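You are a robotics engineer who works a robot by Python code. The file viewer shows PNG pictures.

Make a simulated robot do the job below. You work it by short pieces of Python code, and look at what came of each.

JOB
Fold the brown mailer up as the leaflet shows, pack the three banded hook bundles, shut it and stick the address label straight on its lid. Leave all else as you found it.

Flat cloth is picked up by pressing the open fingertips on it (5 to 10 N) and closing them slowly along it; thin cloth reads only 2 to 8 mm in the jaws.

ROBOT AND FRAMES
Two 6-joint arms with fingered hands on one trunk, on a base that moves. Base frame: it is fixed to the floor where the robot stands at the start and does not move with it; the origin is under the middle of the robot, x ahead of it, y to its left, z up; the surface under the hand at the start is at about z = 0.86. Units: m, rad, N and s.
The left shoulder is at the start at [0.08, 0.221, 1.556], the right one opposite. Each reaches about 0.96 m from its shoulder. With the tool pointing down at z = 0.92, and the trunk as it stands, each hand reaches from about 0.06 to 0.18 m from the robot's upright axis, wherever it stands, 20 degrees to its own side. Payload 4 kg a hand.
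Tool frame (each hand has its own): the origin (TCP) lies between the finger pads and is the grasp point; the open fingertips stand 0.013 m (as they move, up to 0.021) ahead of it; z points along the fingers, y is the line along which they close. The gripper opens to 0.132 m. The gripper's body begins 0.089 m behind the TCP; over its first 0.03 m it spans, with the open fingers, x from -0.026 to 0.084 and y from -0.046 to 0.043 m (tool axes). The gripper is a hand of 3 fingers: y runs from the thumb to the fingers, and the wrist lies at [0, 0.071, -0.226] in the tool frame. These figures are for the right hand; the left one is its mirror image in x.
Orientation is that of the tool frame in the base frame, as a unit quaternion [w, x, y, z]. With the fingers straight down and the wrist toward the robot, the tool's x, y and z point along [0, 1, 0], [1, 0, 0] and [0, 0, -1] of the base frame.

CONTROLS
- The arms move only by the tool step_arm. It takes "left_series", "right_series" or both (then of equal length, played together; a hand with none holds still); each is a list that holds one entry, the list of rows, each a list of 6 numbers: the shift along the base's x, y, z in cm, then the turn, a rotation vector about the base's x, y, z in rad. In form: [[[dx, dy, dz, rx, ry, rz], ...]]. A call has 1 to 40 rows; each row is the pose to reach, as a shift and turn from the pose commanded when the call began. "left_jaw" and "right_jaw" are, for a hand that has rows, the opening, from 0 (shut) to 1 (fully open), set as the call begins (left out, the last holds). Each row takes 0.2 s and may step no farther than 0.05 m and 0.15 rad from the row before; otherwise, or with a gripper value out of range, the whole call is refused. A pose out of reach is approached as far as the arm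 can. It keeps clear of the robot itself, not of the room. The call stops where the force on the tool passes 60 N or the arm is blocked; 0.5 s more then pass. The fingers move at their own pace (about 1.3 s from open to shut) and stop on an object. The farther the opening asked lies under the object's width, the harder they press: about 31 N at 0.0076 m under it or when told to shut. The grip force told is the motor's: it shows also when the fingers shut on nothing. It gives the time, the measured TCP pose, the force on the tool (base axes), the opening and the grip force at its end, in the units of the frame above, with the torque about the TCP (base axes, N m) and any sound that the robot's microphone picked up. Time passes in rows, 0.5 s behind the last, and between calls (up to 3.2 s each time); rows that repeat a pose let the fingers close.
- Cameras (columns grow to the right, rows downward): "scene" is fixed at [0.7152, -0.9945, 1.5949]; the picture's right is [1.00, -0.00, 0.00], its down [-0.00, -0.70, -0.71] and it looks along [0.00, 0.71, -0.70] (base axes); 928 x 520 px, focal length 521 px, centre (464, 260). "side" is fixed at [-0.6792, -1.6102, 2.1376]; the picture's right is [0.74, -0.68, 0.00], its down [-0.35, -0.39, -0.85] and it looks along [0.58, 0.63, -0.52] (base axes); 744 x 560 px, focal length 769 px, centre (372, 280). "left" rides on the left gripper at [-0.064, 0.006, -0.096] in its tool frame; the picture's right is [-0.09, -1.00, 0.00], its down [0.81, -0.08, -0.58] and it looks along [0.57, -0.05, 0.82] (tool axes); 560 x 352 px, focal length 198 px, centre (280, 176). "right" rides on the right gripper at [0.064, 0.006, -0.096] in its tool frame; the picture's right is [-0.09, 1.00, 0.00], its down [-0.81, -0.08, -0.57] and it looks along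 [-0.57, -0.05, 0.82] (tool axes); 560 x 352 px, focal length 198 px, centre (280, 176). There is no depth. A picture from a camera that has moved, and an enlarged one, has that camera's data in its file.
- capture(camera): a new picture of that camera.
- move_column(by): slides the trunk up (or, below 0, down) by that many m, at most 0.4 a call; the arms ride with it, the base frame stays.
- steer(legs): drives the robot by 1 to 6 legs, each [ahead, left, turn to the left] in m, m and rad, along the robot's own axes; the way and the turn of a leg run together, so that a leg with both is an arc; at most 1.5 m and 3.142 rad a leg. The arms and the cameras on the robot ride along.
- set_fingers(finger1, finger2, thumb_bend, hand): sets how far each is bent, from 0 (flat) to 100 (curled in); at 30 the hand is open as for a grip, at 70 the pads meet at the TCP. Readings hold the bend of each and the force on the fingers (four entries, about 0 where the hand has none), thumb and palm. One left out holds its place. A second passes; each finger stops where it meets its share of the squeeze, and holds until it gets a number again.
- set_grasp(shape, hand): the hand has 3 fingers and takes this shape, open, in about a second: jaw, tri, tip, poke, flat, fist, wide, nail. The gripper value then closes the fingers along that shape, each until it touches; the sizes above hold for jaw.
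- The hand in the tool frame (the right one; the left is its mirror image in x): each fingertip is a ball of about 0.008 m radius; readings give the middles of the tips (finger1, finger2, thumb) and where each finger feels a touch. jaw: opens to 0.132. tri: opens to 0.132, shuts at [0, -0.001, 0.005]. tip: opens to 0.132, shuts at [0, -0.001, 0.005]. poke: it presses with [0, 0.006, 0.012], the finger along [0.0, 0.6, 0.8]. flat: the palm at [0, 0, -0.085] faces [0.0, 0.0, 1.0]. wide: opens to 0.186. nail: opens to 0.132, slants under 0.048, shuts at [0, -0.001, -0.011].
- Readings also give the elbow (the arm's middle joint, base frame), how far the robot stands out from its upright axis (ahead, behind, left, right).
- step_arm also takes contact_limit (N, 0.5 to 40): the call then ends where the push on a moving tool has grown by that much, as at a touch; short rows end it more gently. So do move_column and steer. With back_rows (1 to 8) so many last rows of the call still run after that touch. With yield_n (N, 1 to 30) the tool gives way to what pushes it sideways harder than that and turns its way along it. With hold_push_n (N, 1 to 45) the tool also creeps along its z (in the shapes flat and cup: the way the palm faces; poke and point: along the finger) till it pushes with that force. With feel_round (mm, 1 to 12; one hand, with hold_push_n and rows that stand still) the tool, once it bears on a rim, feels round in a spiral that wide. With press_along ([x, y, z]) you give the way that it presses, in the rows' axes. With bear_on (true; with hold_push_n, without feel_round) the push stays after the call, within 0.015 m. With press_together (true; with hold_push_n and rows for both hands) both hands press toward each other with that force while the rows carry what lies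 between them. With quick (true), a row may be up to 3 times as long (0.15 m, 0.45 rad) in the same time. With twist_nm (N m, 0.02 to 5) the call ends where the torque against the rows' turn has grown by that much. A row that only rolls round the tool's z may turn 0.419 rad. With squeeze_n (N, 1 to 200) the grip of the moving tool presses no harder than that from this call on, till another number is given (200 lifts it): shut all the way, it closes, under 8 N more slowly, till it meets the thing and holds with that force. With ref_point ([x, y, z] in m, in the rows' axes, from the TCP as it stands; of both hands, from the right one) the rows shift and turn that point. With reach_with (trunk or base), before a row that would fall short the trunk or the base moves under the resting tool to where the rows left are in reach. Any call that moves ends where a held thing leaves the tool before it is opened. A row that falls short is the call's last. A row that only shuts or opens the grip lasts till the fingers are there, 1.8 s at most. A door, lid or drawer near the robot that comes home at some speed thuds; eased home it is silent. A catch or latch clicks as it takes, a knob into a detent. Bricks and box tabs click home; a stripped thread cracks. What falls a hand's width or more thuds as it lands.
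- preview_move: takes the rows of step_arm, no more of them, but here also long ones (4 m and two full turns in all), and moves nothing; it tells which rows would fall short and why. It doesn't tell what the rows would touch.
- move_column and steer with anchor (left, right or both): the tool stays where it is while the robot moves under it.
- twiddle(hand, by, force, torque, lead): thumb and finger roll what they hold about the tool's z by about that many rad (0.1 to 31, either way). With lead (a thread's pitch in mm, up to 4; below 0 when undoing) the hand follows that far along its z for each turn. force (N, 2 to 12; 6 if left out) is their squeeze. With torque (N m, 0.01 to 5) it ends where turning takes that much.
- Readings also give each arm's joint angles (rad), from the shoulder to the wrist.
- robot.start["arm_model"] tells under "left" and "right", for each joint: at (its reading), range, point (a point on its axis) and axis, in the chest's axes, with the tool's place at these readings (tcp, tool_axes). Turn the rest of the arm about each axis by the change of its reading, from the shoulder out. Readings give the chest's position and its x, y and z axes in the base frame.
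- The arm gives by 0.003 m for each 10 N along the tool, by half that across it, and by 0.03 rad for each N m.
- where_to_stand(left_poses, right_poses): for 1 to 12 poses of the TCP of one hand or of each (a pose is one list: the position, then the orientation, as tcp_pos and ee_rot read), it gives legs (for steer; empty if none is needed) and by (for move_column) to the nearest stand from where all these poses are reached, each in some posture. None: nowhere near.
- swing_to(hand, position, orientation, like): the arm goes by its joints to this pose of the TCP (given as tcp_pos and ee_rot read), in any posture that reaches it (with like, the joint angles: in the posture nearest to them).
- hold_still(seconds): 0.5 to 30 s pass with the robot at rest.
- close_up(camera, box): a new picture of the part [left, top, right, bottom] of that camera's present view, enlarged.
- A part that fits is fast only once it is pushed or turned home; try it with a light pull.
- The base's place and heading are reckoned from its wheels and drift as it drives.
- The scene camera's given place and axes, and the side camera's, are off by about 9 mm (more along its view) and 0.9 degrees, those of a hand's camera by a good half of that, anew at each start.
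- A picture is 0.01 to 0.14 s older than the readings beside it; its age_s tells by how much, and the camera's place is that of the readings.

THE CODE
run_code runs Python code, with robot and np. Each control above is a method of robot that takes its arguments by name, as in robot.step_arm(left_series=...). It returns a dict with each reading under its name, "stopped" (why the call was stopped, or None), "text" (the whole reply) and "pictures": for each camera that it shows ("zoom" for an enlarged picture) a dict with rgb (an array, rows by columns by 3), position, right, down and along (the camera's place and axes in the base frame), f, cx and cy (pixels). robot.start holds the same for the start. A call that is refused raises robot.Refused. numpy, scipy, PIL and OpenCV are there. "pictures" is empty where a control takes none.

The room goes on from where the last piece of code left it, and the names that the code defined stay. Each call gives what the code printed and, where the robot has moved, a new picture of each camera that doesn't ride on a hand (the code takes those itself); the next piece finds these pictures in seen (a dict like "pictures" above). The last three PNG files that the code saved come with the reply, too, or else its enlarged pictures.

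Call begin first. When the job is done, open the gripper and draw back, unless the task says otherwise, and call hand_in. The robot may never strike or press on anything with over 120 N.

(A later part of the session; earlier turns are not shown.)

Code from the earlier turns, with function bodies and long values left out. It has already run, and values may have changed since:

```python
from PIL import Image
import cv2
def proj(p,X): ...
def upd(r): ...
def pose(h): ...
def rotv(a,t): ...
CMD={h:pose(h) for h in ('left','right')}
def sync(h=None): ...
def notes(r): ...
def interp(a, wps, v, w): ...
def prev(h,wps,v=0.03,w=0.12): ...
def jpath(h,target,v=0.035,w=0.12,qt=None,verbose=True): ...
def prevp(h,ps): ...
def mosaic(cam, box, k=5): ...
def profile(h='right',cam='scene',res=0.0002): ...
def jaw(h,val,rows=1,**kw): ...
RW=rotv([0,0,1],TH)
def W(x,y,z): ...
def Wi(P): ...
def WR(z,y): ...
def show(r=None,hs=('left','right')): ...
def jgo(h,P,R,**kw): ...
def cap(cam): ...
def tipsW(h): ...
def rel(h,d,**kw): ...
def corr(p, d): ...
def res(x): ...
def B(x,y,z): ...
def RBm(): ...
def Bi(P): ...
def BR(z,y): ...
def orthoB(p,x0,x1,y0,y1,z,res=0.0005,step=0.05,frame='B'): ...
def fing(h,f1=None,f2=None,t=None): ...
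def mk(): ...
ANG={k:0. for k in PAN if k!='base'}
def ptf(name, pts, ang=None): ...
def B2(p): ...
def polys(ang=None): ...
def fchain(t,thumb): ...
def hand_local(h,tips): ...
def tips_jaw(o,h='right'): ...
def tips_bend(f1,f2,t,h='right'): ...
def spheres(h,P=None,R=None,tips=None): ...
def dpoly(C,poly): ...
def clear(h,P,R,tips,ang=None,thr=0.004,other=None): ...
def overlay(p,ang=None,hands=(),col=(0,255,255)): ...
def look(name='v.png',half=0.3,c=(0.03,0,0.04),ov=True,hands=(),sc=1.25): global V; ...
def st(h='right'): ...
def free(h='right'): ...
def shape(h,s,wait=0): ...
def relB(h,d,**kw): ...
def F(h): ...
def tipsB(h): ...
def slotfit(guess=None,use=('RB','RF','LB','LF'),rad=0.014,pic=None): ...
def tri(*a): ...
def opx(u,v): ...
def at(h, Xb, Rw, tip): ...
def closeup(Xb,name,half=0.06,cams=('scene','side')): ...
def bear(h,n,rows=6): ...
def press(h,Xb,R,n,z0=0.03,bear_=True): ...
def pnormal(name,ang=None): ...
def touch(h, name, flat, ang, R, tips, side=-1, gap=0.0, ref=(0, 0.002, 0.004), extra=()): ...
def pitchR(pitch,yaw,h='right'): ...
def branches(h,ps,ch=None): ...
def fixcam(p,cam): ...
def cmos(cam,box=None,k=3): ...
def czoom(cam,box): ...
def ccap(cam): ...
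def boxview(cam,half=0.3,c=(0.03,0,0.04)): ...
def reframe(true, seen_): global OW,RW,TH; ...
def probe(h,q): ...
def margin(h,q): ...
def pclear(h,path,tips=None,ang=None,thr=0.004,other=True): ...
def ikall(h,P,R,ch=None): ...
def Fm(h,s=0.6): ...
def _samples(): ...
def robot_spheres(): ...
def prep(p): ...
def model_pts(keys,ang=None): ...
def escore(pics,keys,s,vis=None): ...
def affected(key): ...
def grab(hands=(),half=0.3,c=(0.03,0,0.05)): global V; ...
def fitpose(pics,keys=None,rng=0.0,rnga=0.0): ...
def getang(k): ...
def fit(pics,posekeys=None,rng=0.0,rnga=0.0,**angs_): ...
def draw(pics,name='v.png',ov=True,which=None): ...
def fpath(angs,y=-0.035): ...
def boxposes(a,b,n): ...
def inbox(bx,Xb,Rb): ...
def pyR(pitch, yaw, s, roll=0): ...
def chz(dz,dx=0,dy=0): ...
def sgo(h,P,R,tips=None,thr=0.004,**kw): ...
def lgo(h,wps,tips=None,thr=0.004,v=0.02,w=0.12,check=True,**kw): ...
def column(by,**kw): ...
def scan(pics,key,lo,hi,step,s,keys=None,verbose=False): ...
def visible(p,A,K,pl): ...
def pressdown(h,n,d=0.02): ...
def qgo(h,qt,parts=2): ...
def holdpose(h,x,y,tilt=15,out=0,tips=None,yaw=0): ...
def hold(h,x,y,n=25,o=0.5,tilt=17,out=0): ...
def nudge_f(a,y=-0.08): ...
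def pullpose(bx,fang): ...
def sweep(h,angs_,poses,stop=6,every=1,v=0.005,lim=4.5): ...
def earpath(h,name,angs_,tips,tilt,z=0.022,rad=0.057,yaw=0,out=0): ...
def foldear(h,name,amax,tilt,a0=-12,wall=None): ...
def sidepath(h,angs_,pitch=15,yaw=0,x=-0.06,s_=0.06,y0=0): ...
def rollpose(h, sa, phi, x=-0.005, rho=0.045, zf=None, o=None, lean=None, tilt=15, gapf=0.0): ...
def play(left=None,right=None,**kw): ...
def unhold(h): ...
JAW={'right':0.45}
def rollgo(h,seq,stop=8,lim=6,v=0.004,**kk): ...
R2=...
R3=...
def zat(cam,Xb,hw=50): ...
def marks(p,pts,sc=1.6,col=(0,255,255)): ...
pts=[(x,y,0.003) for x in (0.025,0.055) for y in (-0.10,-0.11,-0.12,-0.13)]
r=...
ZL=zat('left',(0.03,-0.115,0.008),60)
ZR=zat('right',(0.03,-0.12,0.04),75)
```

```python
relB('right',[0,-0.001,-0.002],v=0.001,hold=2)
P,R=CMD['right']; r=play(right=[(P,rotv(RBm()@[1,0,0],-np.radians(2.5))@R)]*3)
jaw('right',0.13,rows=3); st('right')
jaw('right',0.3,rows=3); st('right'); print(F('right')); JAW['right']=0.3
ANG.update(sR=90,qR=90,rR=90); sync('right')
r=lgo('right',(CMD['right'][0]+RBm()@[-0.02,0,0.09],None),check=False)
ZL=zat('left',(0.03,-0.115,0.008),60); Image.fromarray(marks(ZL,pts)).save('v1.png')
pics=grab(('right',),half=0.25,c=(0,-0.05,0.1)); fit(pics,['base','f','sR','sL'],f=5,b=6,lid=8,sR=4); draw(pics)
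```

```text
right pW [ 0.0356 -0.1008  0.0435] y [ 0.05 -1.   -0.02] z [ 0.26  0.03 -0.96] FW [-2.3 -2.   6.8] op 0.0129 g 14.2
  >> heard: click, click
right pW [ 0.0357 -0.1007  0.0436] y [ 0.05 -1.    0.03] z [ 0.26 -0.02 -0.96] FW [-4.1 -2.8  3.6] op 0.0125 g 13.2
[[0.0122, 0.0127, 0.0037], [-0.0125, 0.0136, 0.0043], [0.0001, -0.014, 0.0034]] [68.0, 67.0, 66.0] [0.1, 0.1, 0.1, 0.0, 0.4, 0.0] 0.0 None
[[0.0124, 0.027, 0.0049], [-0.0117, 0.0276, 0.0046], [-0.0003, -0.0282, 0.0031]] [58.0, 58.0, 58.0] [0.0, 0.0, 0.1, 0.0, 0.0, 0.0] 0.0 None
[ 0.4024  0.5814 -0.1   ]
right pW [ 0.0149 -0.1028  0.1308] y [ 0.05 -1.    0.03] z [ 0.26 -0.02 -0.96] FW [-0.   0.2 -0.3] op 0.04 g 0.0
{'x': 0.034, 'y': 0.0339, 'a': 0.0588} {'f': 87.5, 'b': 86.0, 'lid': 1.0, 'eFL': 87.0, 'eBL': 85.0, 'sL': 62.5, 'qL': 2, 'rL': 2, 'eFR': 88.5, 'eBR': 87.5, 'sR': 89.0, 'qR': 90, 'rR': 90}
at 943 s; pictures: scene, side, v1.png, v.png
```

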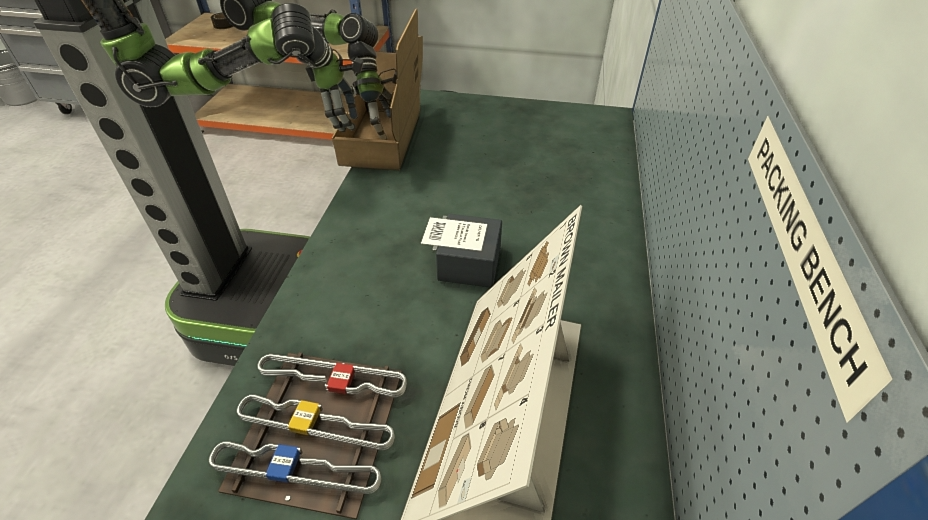

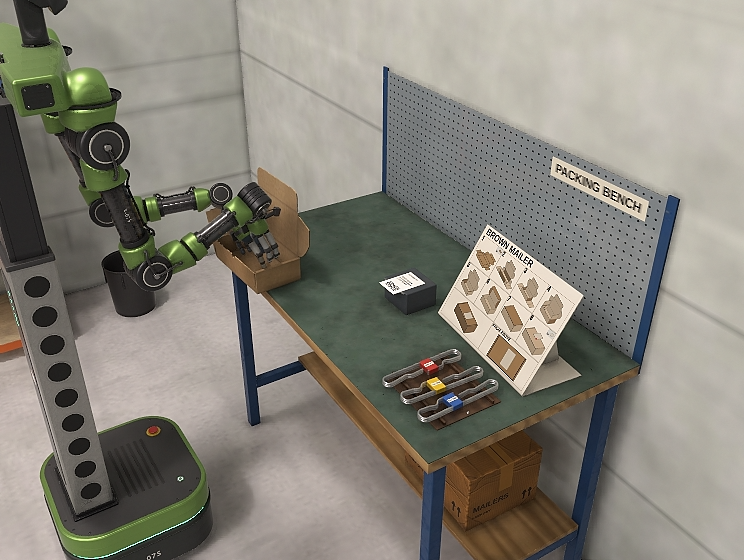

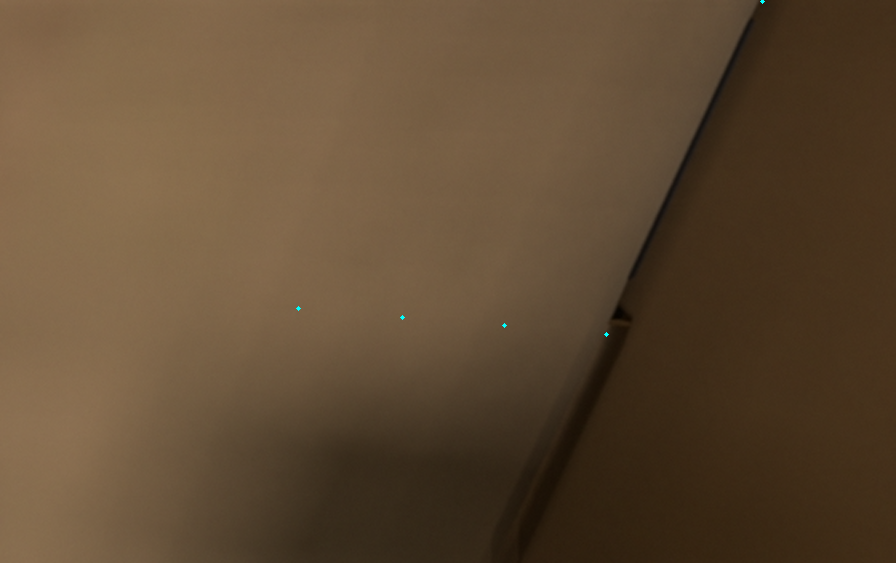

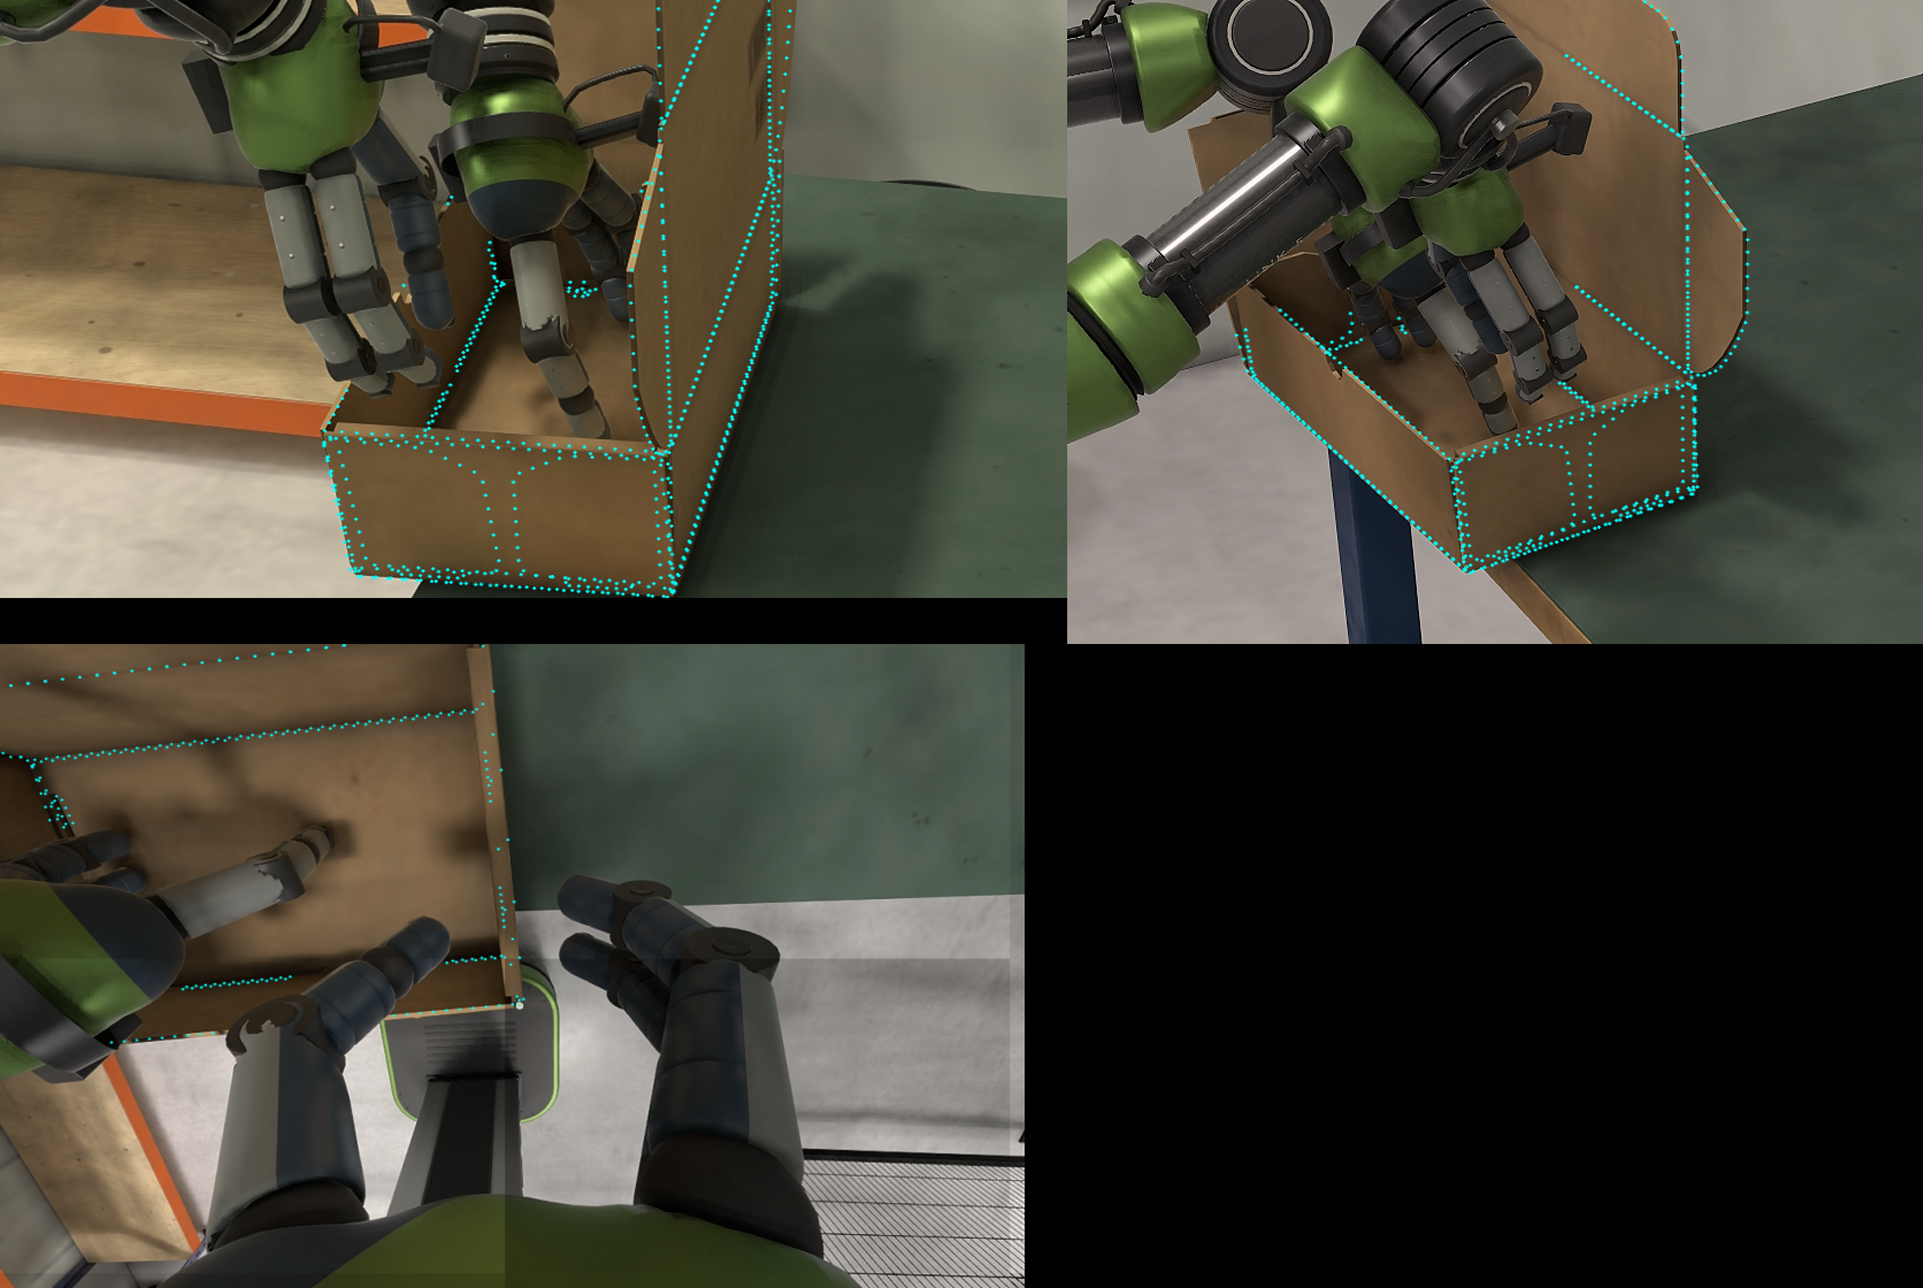

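```python
r=lgo('right',(B(-0.04,-0.20,0.14),None),quiet=True)
if r is not None: r=unhold('left')
R45=pitchR(50,-10,'left')
if r is not None: r=lgo('left',[(B(-0.02,0.06,0.16),pitchR(62,0,'left')),(B(-0.01,0.10,0.20),R45),(B(-0.03,0.35,0.20),R45)])
if r is not None: r=hold('right',0.012,-0.035,30,o=0.8); st('right')
pics=grab(('left',),half=0.3,c=(0,0.0,0.1)); fit(pics,['base','f','sR','b','lid','tuck','dR'],f=5,b=6,lid=8,sL=5); draw(pics)
```

```text
RESYNC left [ -0.8   2.1 -15. ] 0.027
left pW [-0.0148  0.3796  0.2022] y [ 0.12  0.99 -0.  ] z [ 0.64 -0.08 -0.76] FW [0.9 0.5 0.2] op 0.1052 g 0.1
  >> stopped in row 4 (right hand): the force on the tool changed by as much as was asked; the commanded pose now lies on the row's line, as far along as the tool got
right pW [0.0473 0.0006 0.0177] y [ 0.06 -1.    0.03] z [ 0.29 -0.01 -0.96] FW [-3.5  2.1 30. ] op 0.1051 g 0.0
[[0.0129, 0.0603, 0.0048], [-0.0116, 0.063, 0.0049], [0.0, -0.0623, 0.0033]] [38.0, 37.0, 39.0] [0.0, 22.6, 0.1, 0.1, 8.1, 0.1] 0.0 [None, [-0.0162, 0.0665, 0.0133], [-0.0053, -0.0679, 0.0118]]
{'x': 0.0345, 'y': 0.0356, 'a': 0.0588} {'f': 86.0, 'b': 86.0, 'lid': 1.0, 'eFL': 87.0, 'eBL': 85.0, 'sL': 63.0, 'qL': 2, 'rL': 2, 'eFR': 88.5, 'eBR': 87.5, 'sR': 89.0, 'qR': 90, 'rR': 90}
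at 961 s; pictures: scene, side, v.png
```

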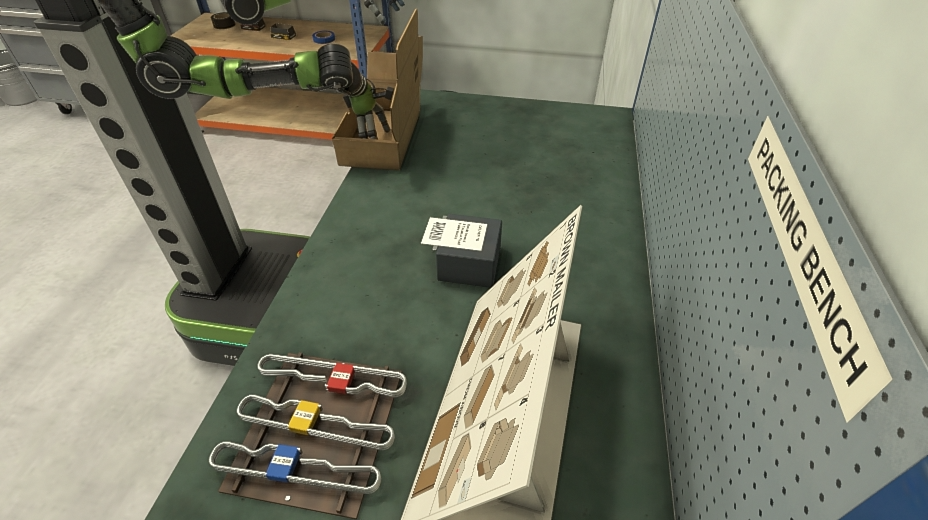

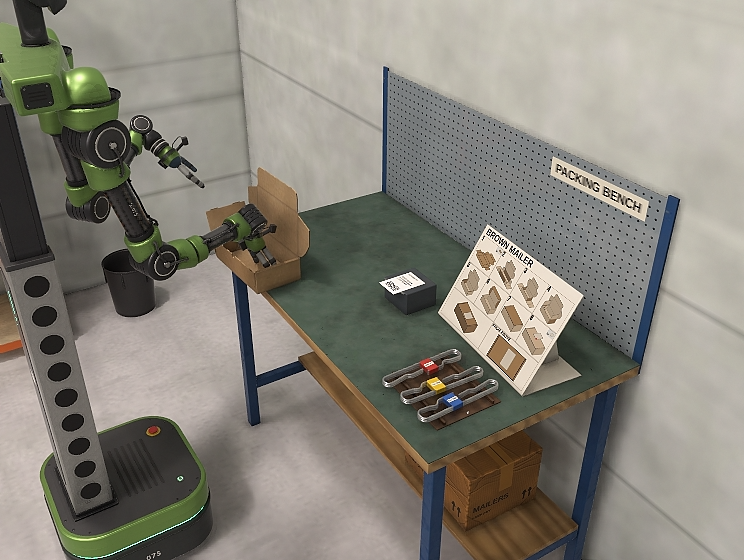

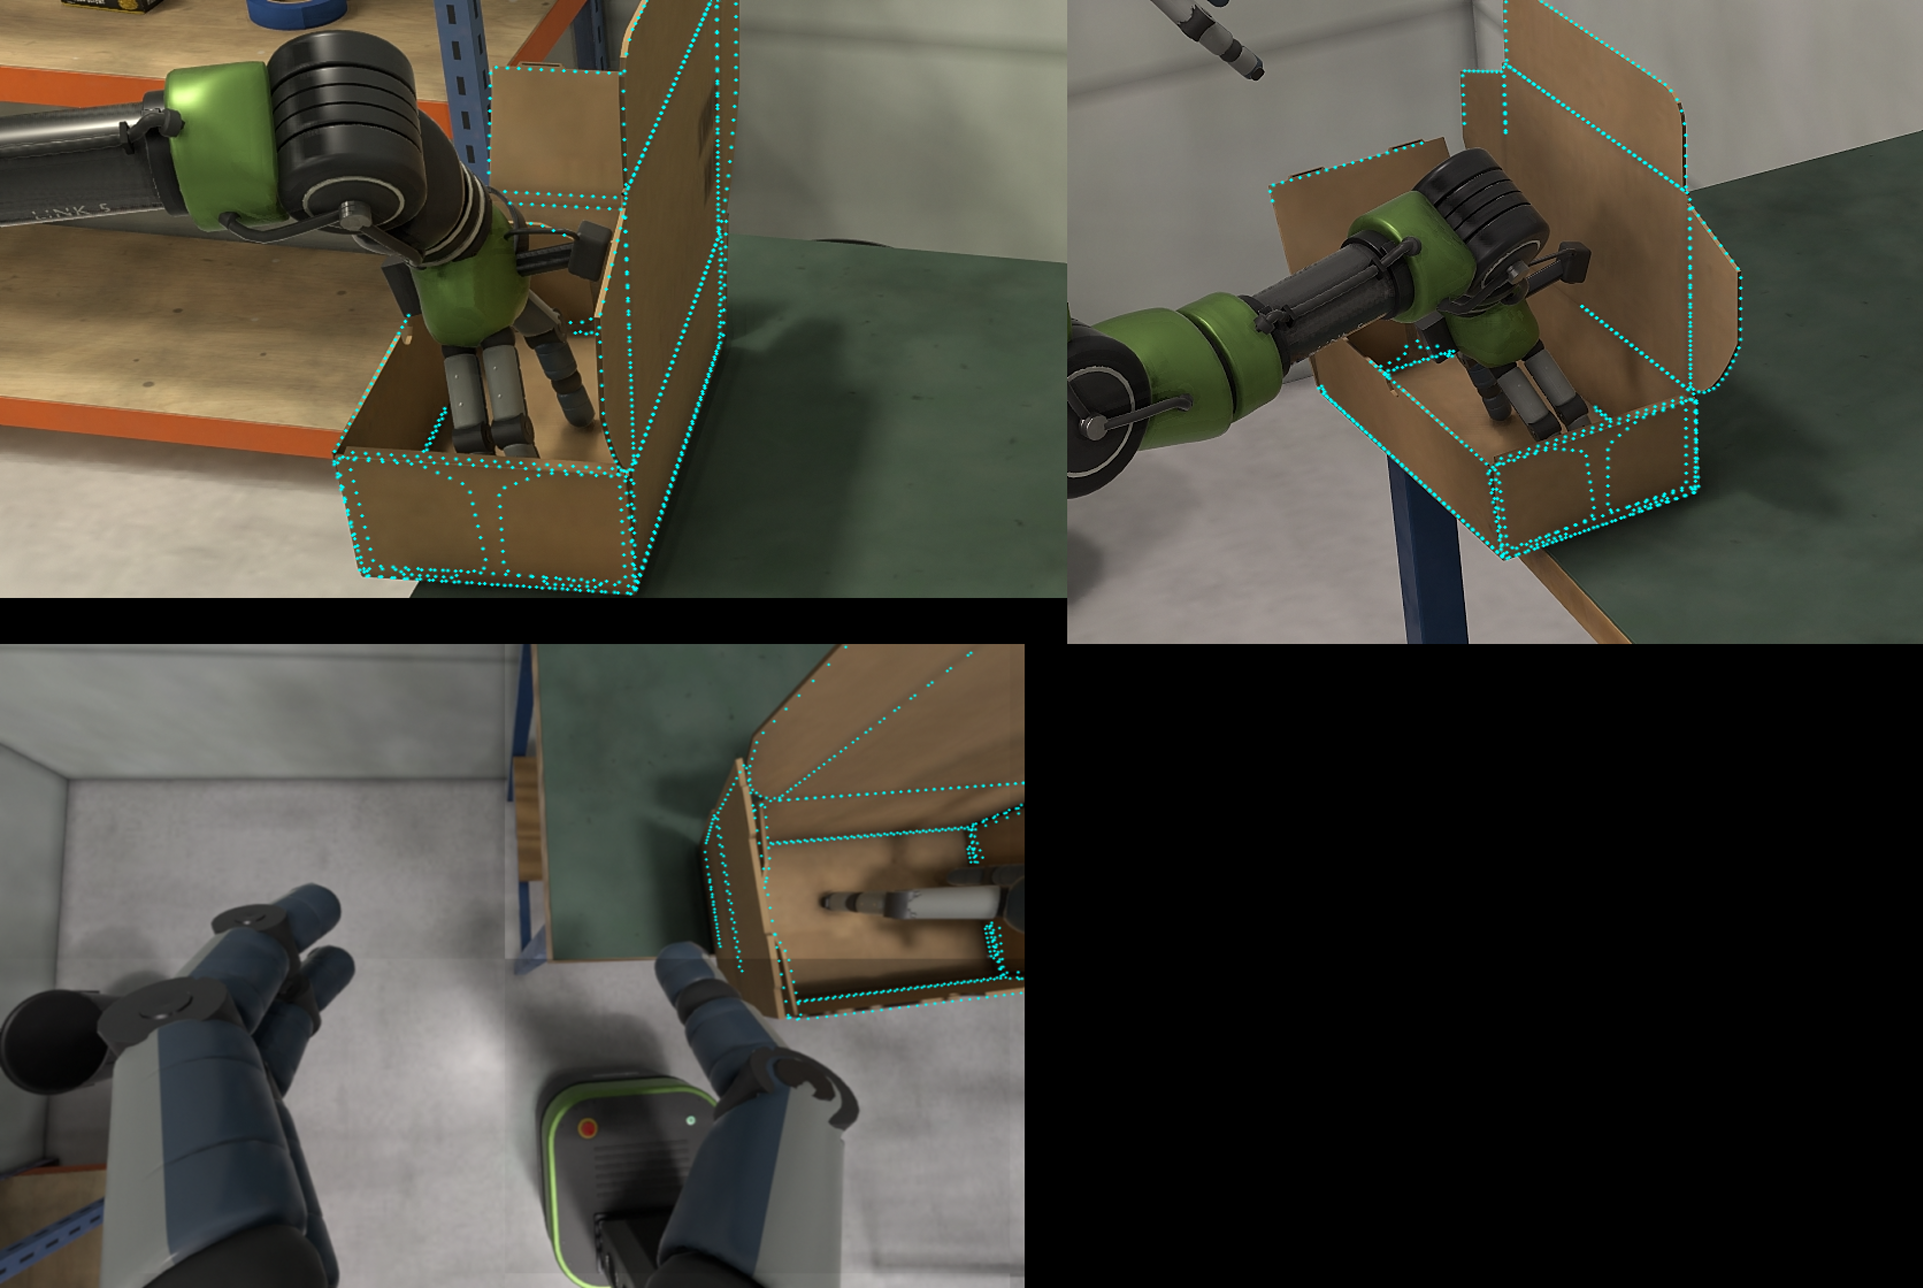

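```python
jaw('left',0.45,rows=2); JAW['left']=0.45
for tilt in (15,22,28):
    RL1=[(55,0,dict(o=0.45,lean=44)),(70,0,dict(o=0.45,lean=45)),(90,0,dict(o=0.45,lean=46)),(90,20,dict(o=0.45,lean=46)),(90,40,dict(o=0.45,lean=46)),(90,60,dict(o=0.45,lean=44))]
    ps=[rollpose('left',sa,phi,tilt=tilt,**k) for sa,phi,k in RL1+R2+R3]
    print(tilt); branches('left',[(ps[0][0][0]+RBm()@[0,0.03,0],ps[0][0][1])]+[p[0] for p in ps])
    print([ {k:v for k,v in clear('left',*p[0],p[3],p[4],0.008,spheres('right')).items() if k in('other','lid','dL','f','b')} for p in ps])
```

```text
15
  start [ 0.62  0.27  1.17 -1.72  1.92 -1.93] end [-0.01  0.04  1.67 -2.45  1.44 -1.59] margin 0.09 bad []
  start [ 0.62  0.27  1.17  1.43 -1.92  1.21] end [-0.01  0.04  1.67  0.69 -1.44  1.55] margin 0.09 bad []
[{}, {}, {}, {}, {}, {}, {}, {}, {}, {}, {}, {}, {}, {}, {}]
22
  start [ 0.64  0.19  1.25 -1.68  1.85 -1.99] end [-0.02 -0.03  1.73 -2.44  1.33 -1.68] margin 0.15 bad []
  start [ 0.64  0.19  1.25  1.46 -1.85  1.15] end [-0.02 -0.03  1.73  0.7  -1.33  1.46] margin 0.15 bad []
[{}, {}, {}, {}, {}, {}, {}, {}, {}, {}, {}, {}, {}, {}, {}]
28
  start [ 0.66  0.13  1.31 -1.65  1.8  -2.06] end [-0.02 -0.09  1.76 -2.43  1.23 -1.76] margin 0.21 bad []
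  start [ 0.66  0.13  1.31  1.5  -1.8   1.09] end [-0.02 -0.09  1.76  0.72 -1.23  1.38] margin 0.21 bad []
[{}, {}, {}, {}, {}, {}, {}, {}, {}, {}, {}, {}, {}, {}, {}]
at 963 s; pictures: scene, side
```

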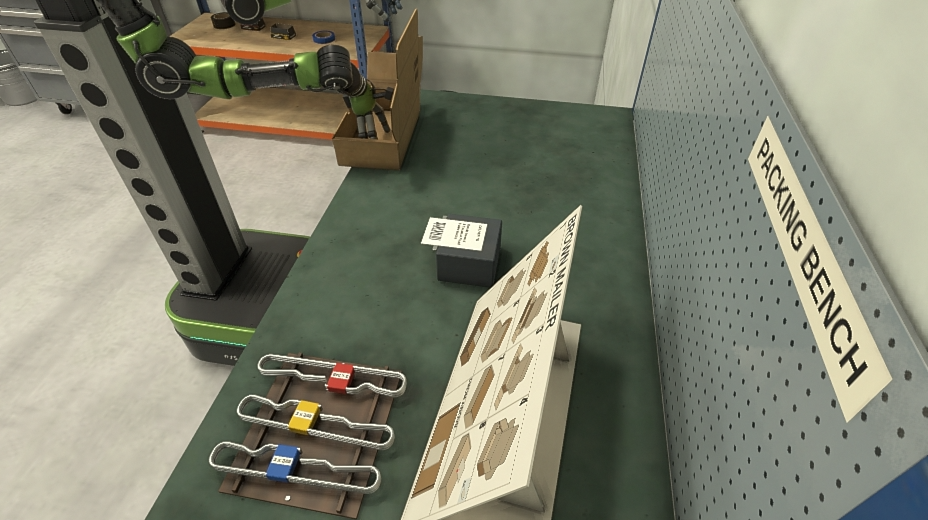

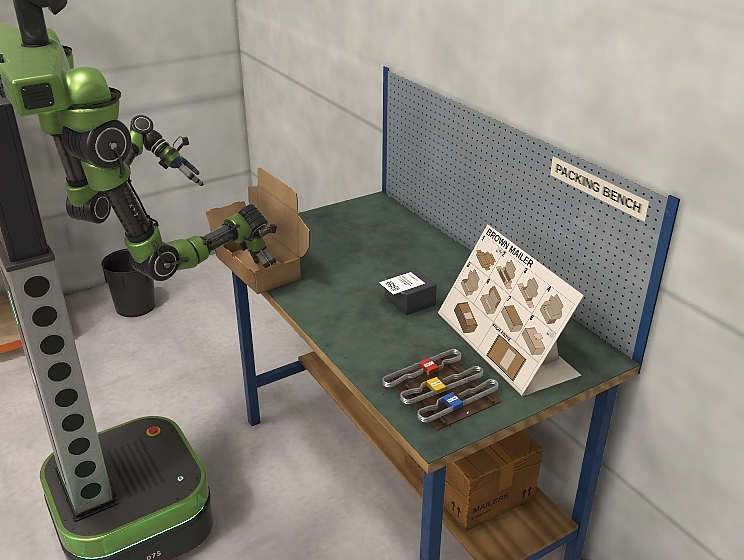

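```python
ps=[rollpose('left',sa,phi,**k)[0] for sa,phi,k in RL1+R2]
r=sgo('left',ps[0][0]+RBm()@[0,0.04,0],ps[0][1])
upd(robot.hold_still(seconds=0.5)); print((pose('left')[0]-CMD['left'][0])@RW); sync('left')
FK=['base','f','sR','b','lid','tuck','dR']
if r is not None and prevp('left',interp(CMD['left'],ps,0.02,0.1)):
    ok=rollgo('left',RL1)
    if ok: ok=rollgo('left',R2)
    ANG.update(sL=89,qL=56,rL=56); pics=grab(('left',),half=0.25,c=(0,0.05,0.08)); fit(pics,FK,RL=(50,135),f=4,b=4); draw(pics,which=[0,2]); st('left')
```

```text
left pW [0.0155 0.3246 0.0782] y [-0.05  0.72 -0.7 ] z [ 0.3  -0.65 -0.69] FW [-0.5  0.3  0.6] op 0.0589 g 0.1
[ 0.0039 -0.0021  0.0012]
left every row is in reach
55 0 o 0.45 F [ 0.3  0.5 -0.4] ff [0.1, 0.0, 0.1, 0.0, 0.0, 0.0] op 0.0589
70 0 o 0.45 F [ 0.7  1.  -0.8] ff [0.0, 0.0, 0.0, 0.0, 0.1, 0.0] op 0.0589
90 0 o 0.45 F [-0.2  1.2  0.4] ff [0.0, 0.1, 0.0, 0.0, 0.6, 0.0] op 0.059
90 20 o 0.45 F [ 0.5  1.6 -0.2] ff [0.0, 0.0, 0.0, 0.0, 1.9, 0.1] op 0.059
90 40 o 0.45 F [-0.2  2.2 -0.3] ff [0.0, 0.0, 0.1, 0.0, 2.5, 0.0] op 0.0593
90 60 o 0.45 F [0.4 1.6 1.4] ff [0.1, 0.0, 0.0, 0.0, 2.4, 0.0] op 0.0592
90 75 o 0.45 F [0.4 0.1 2.4] ff [0.0, 0.0, 0.0, 0.0, 2.0, 0.0] op 0.0592
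90 90 o 0.43 F [1.  0.7 1.8] ff [0.0, 0.0, 0.1, 0.1, 2.0, 0.0] op 0.0571
90 105 o 0.39 F [-0.7  3.   3.1] ff [0.6, 2.4, 0.1, 0.0, 1.6, 0.0] op 0.045
90 120 o 0.35 F [ 0.1 -0.1  3.5] ff [0.0, 0.2, 0.1, 0.0, 1.9, 0.0] op 0.0464
{'x': 0.0352, 'y': 0.0365, 'a': 0.0558} {'f': 86.5, 'b': 86.0, 'lid': 1.0, 'eFL': 87.0, 'eBL': 85.0, 'sL': 89, 'qL': 56.5, 'rL': 56.5, 'eFR': 88.5, 'eBR': 87.5, 'sR': 89.0, 'qR': 90, 'rR': 90}
[[-0.0117, 0.0311, 0.0047], [0.0119, 0.0305, 0.0048], [-0.0004, -0.0309, 0.0045]] [56.0, 56.0, 56.0] [0.0, 0.2, 0.1, 0.0, 1.9, 0.0] 0.0 [None, None, [0.0018, -0.0273, 0.0096]]
at 984 s; pictures: scene, side, v.png
```

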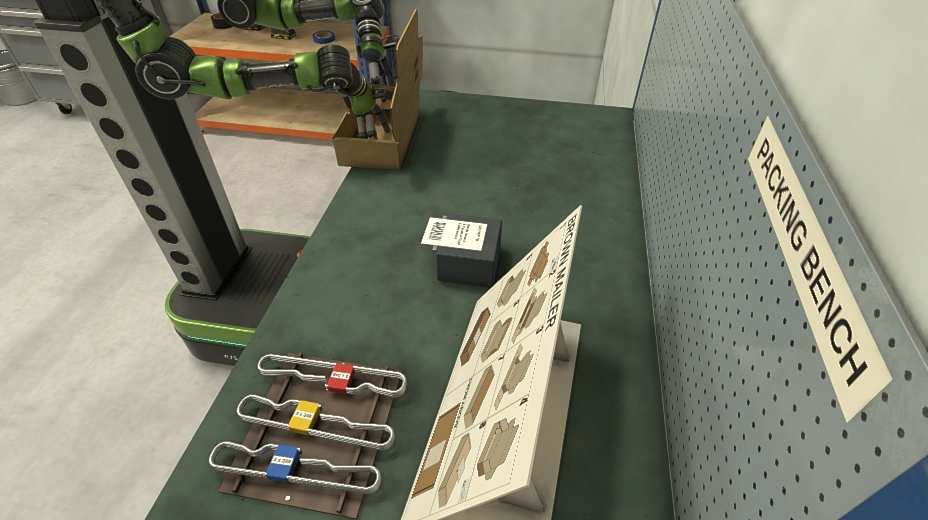

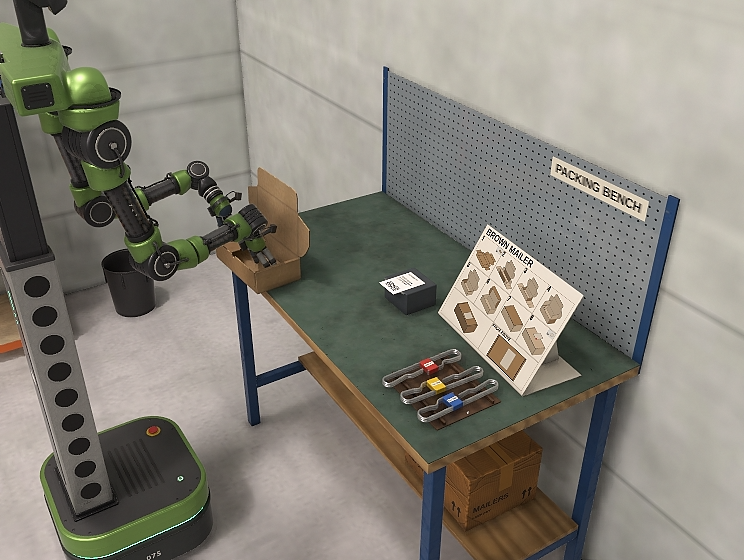

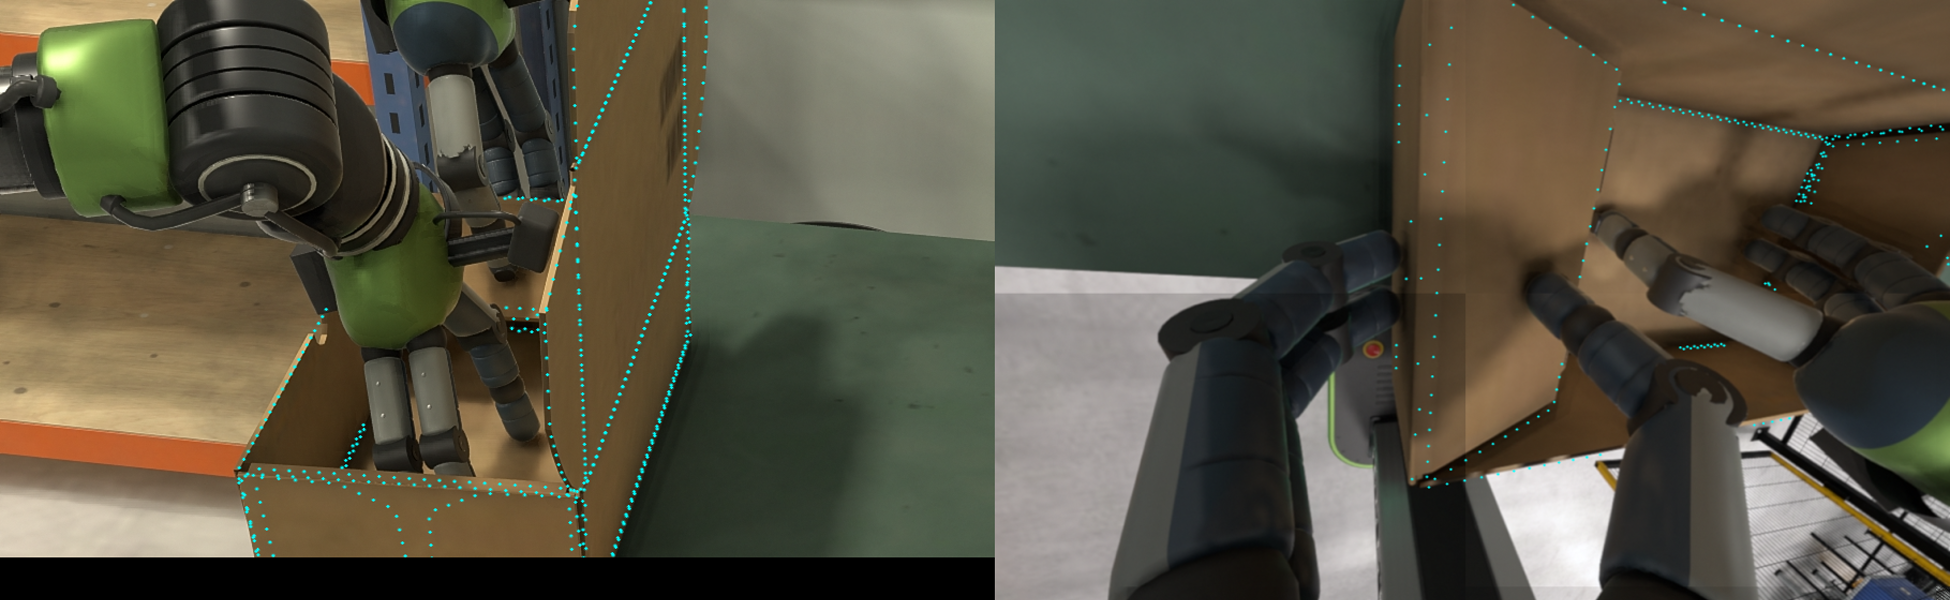

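```python
R3L=[(90,130,dict(zf=0.047,gapf=0.002,rho=0.048)),(90,140,dict(zf=0.040,gapf=0.0015,rho=0.052)),(90,150,dict(zf=0.031,gapf=0.0015,rho=0.057)),(90,158,dict(zf=0.027,gapf=0.001,rho=0.056)),(90,164,dict(zf=0.027,gapf=0.001,rho=0.053))]
for sa,phi,k in R3L:
    p=rollpose('left',sa,phi,**k); print(phi,round(p[1],2),round(p[2],1),Bi(p[0][0]))
ok=rollgo('left',R3L,stop=10,lim=8); st('left'); print(tipsB('left'))
ptsL=[(x,-y,z) for x,y,z in pts]
ZL=zat('right',(0.03,0.115,0.008),60); ZR=zat('left',(0.03,0.12,0.04),75)
Image.fromarray(np.hstack([marks(ZL,ptsL),marks(ZR,ptsL)])).save('v.png')
```

```text
130 0.34 9.2 [-0.006   0.1223  0.0556]
140 0.31 6.0 [-0.006   0.1229  0.0468]
150 0.28 3.8 [-0.006   0.1246  0.0366]
158 0.23 4.2 [-0.006   0.1278  0.0325]
164 0.18 4.4 [-0.006   0.1308  0.0324]
90 130 o 0.34 F [-0.   0.7  2.5] ff [0.1, 0.1, 0.0, 0.0, 2.2, 0.1] op 0.0464
90 140 o 0.31 F [-0.9  0.9  3. ] ff [0.4, 1.1, 0.1, 0.0, 2.2, 0.1] op 0.0381
90 150 o 0.28 F [ 0.7 -0.8  2.7] ff [0.1, 0.0, 0.1, 0.0, 2.4, 0.0] op 0.0384
90 158 o 0.23 F [0.8 0.5 0.7] ff [3.3, 3.1, 0.0, 0.1, 4.3, 0.0] op 0.0274
90 164 o 0.18 F [-1.1 -0.9  0.4] ff [0.9, 0.9, 0.0, 0.0, 3.1, 0.1] op 0.0231
[[-0.0125, 0.0183, 0.0053], [0.0115, 0.0195, 0.005], [0.0002, -0.0209, 0.0036]] [64.0, 63.0, 63.0] [0.9, 0.9, 0.0, 0.0, 3.1, 0.1] 1.9 [[-0.0107, 0.0114, 0.0057], [0.0123, 0.0124, 0.0054], [-0.0003, -0.0134, 0.0056]]
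[[ 0.0055  0.1479  0.0305]
 [-0.0178  0.1486  0.0247]
 [-0.0071  0.1087  0.0318]]
at 991 s; pictures: scene, side, v.png
```

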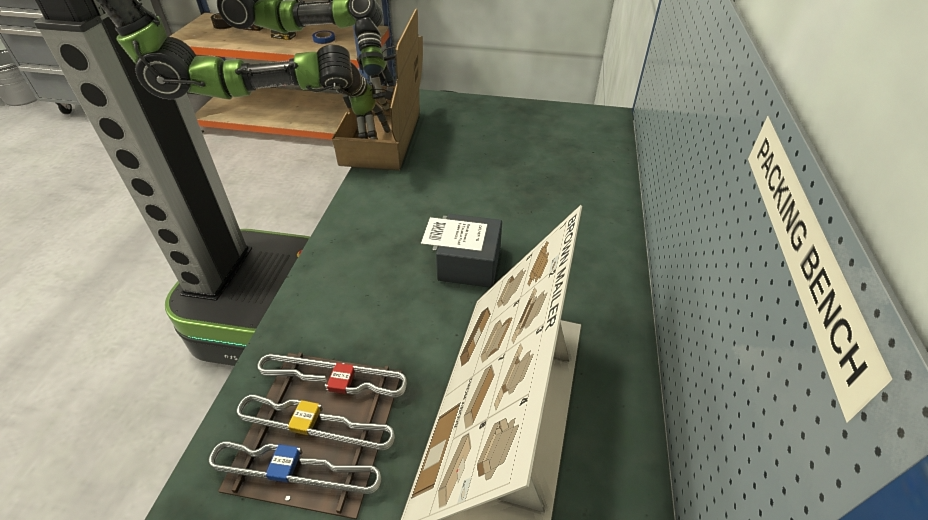

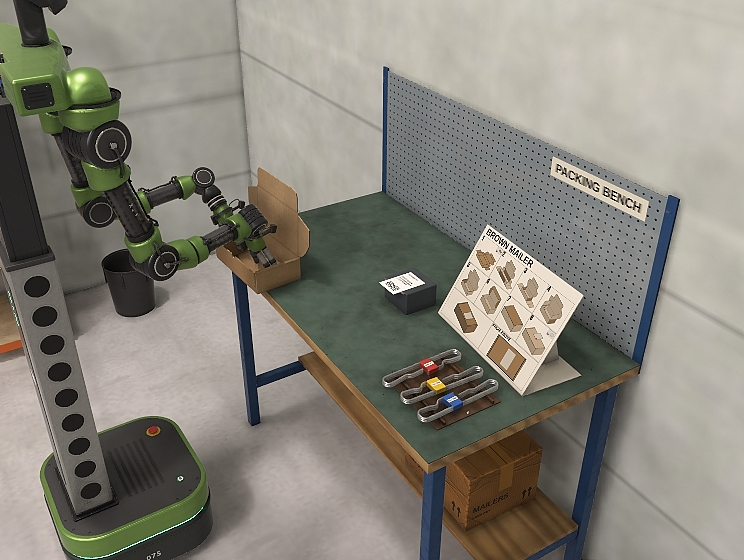

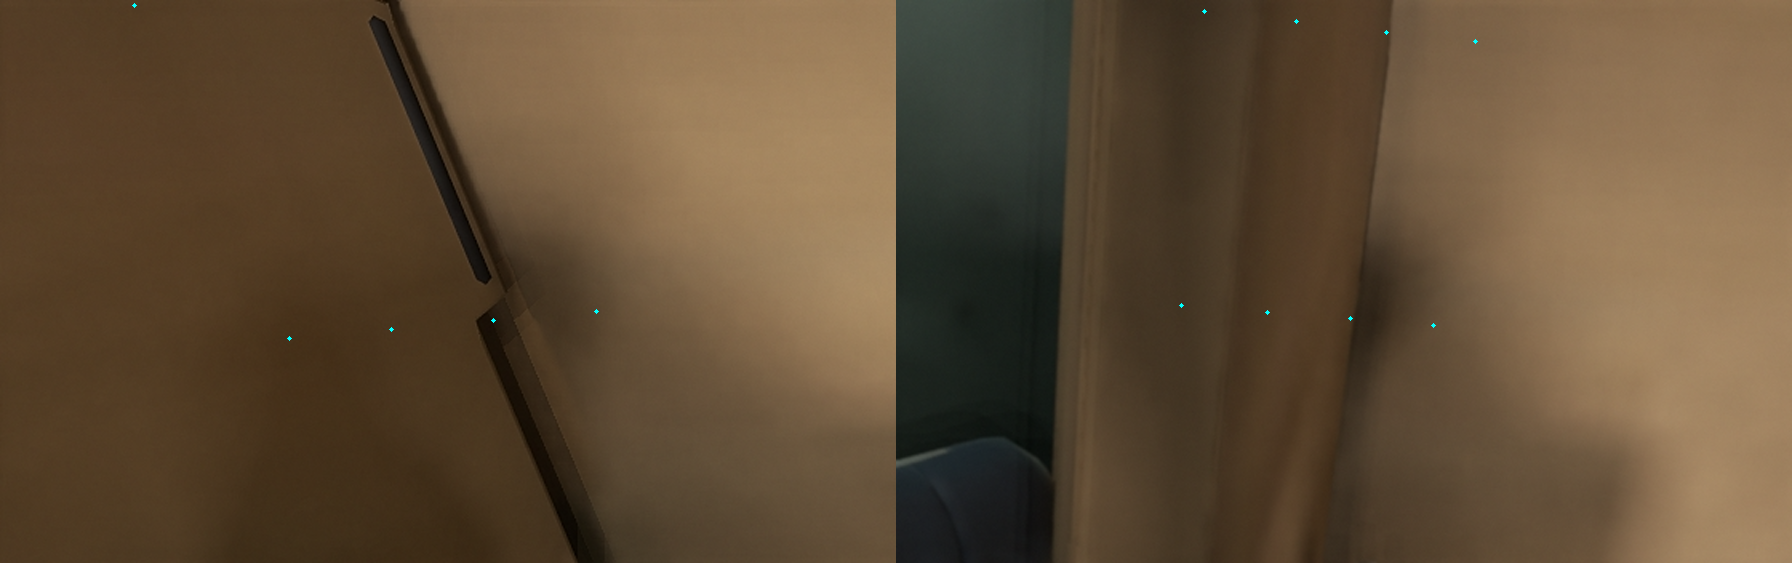

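```python
def rock(h,deg,dy=0,dz=0,o=None):
    sg=1 if h=='left' else -1; P,R=CMD[h]; a={} if o is None else {h[0]+'j':o}
    r=play(**{h:[(P+RBm()@[0,sg*dy,dz],rotv(RBm()@[1,0,0],-sg*np.radians(deg))@R)]*4},quiet=True,**a)
    print('op',r[h+'_opening'],'F',F(h).round(1),r[h+'_finger forces'],'tips u',np.abs(tipsB(h)[:,1]).round(4)); return r
for o in (0.15,0.12,0.09,0.06):
    r=rock('left',2.2,0.0016,0.0002,o)
    if np.linalg.norm(F('left'))>10: break
ZL=zat('right',(0.03,0.115,0.008),60); ZR=zat('left',(0.03,0.12,0.04),75)
Image.fromarray(np.hstack([marks(ZL,ptsL),marks(ZR,ptsL)])).save('v.png')
```

```text
op 0.0238 F [ 1.7 -2.   1.5] [6.3, 6.5, 0.0, 0.1, 14.3, 0.1] tips u [0.1475 0.1474 0.1123]
  >> heard: click, click
op 0.0156 F [ 0.2  5.  -0.1] [5.4, 5.6, 0.0, 0.0, 6.3, 0.0] tips u [0.1473 0.1471 0.1252]
op 0.0125 F [-1.2  4.7  0.6] [2.7, 2.9, 0.0, 0.1, 1.5, 0.0] tips u [0.1478 0.1488 0.1242]
op 0.0127 F [-0.6  1.9  0.3] [8.3, 9.5, 0.2, 0.1, 15.7, 0.0] tips u [0.1473 0.1462 0.1259]
at 996 s; pictures: scene, side, v.png
```

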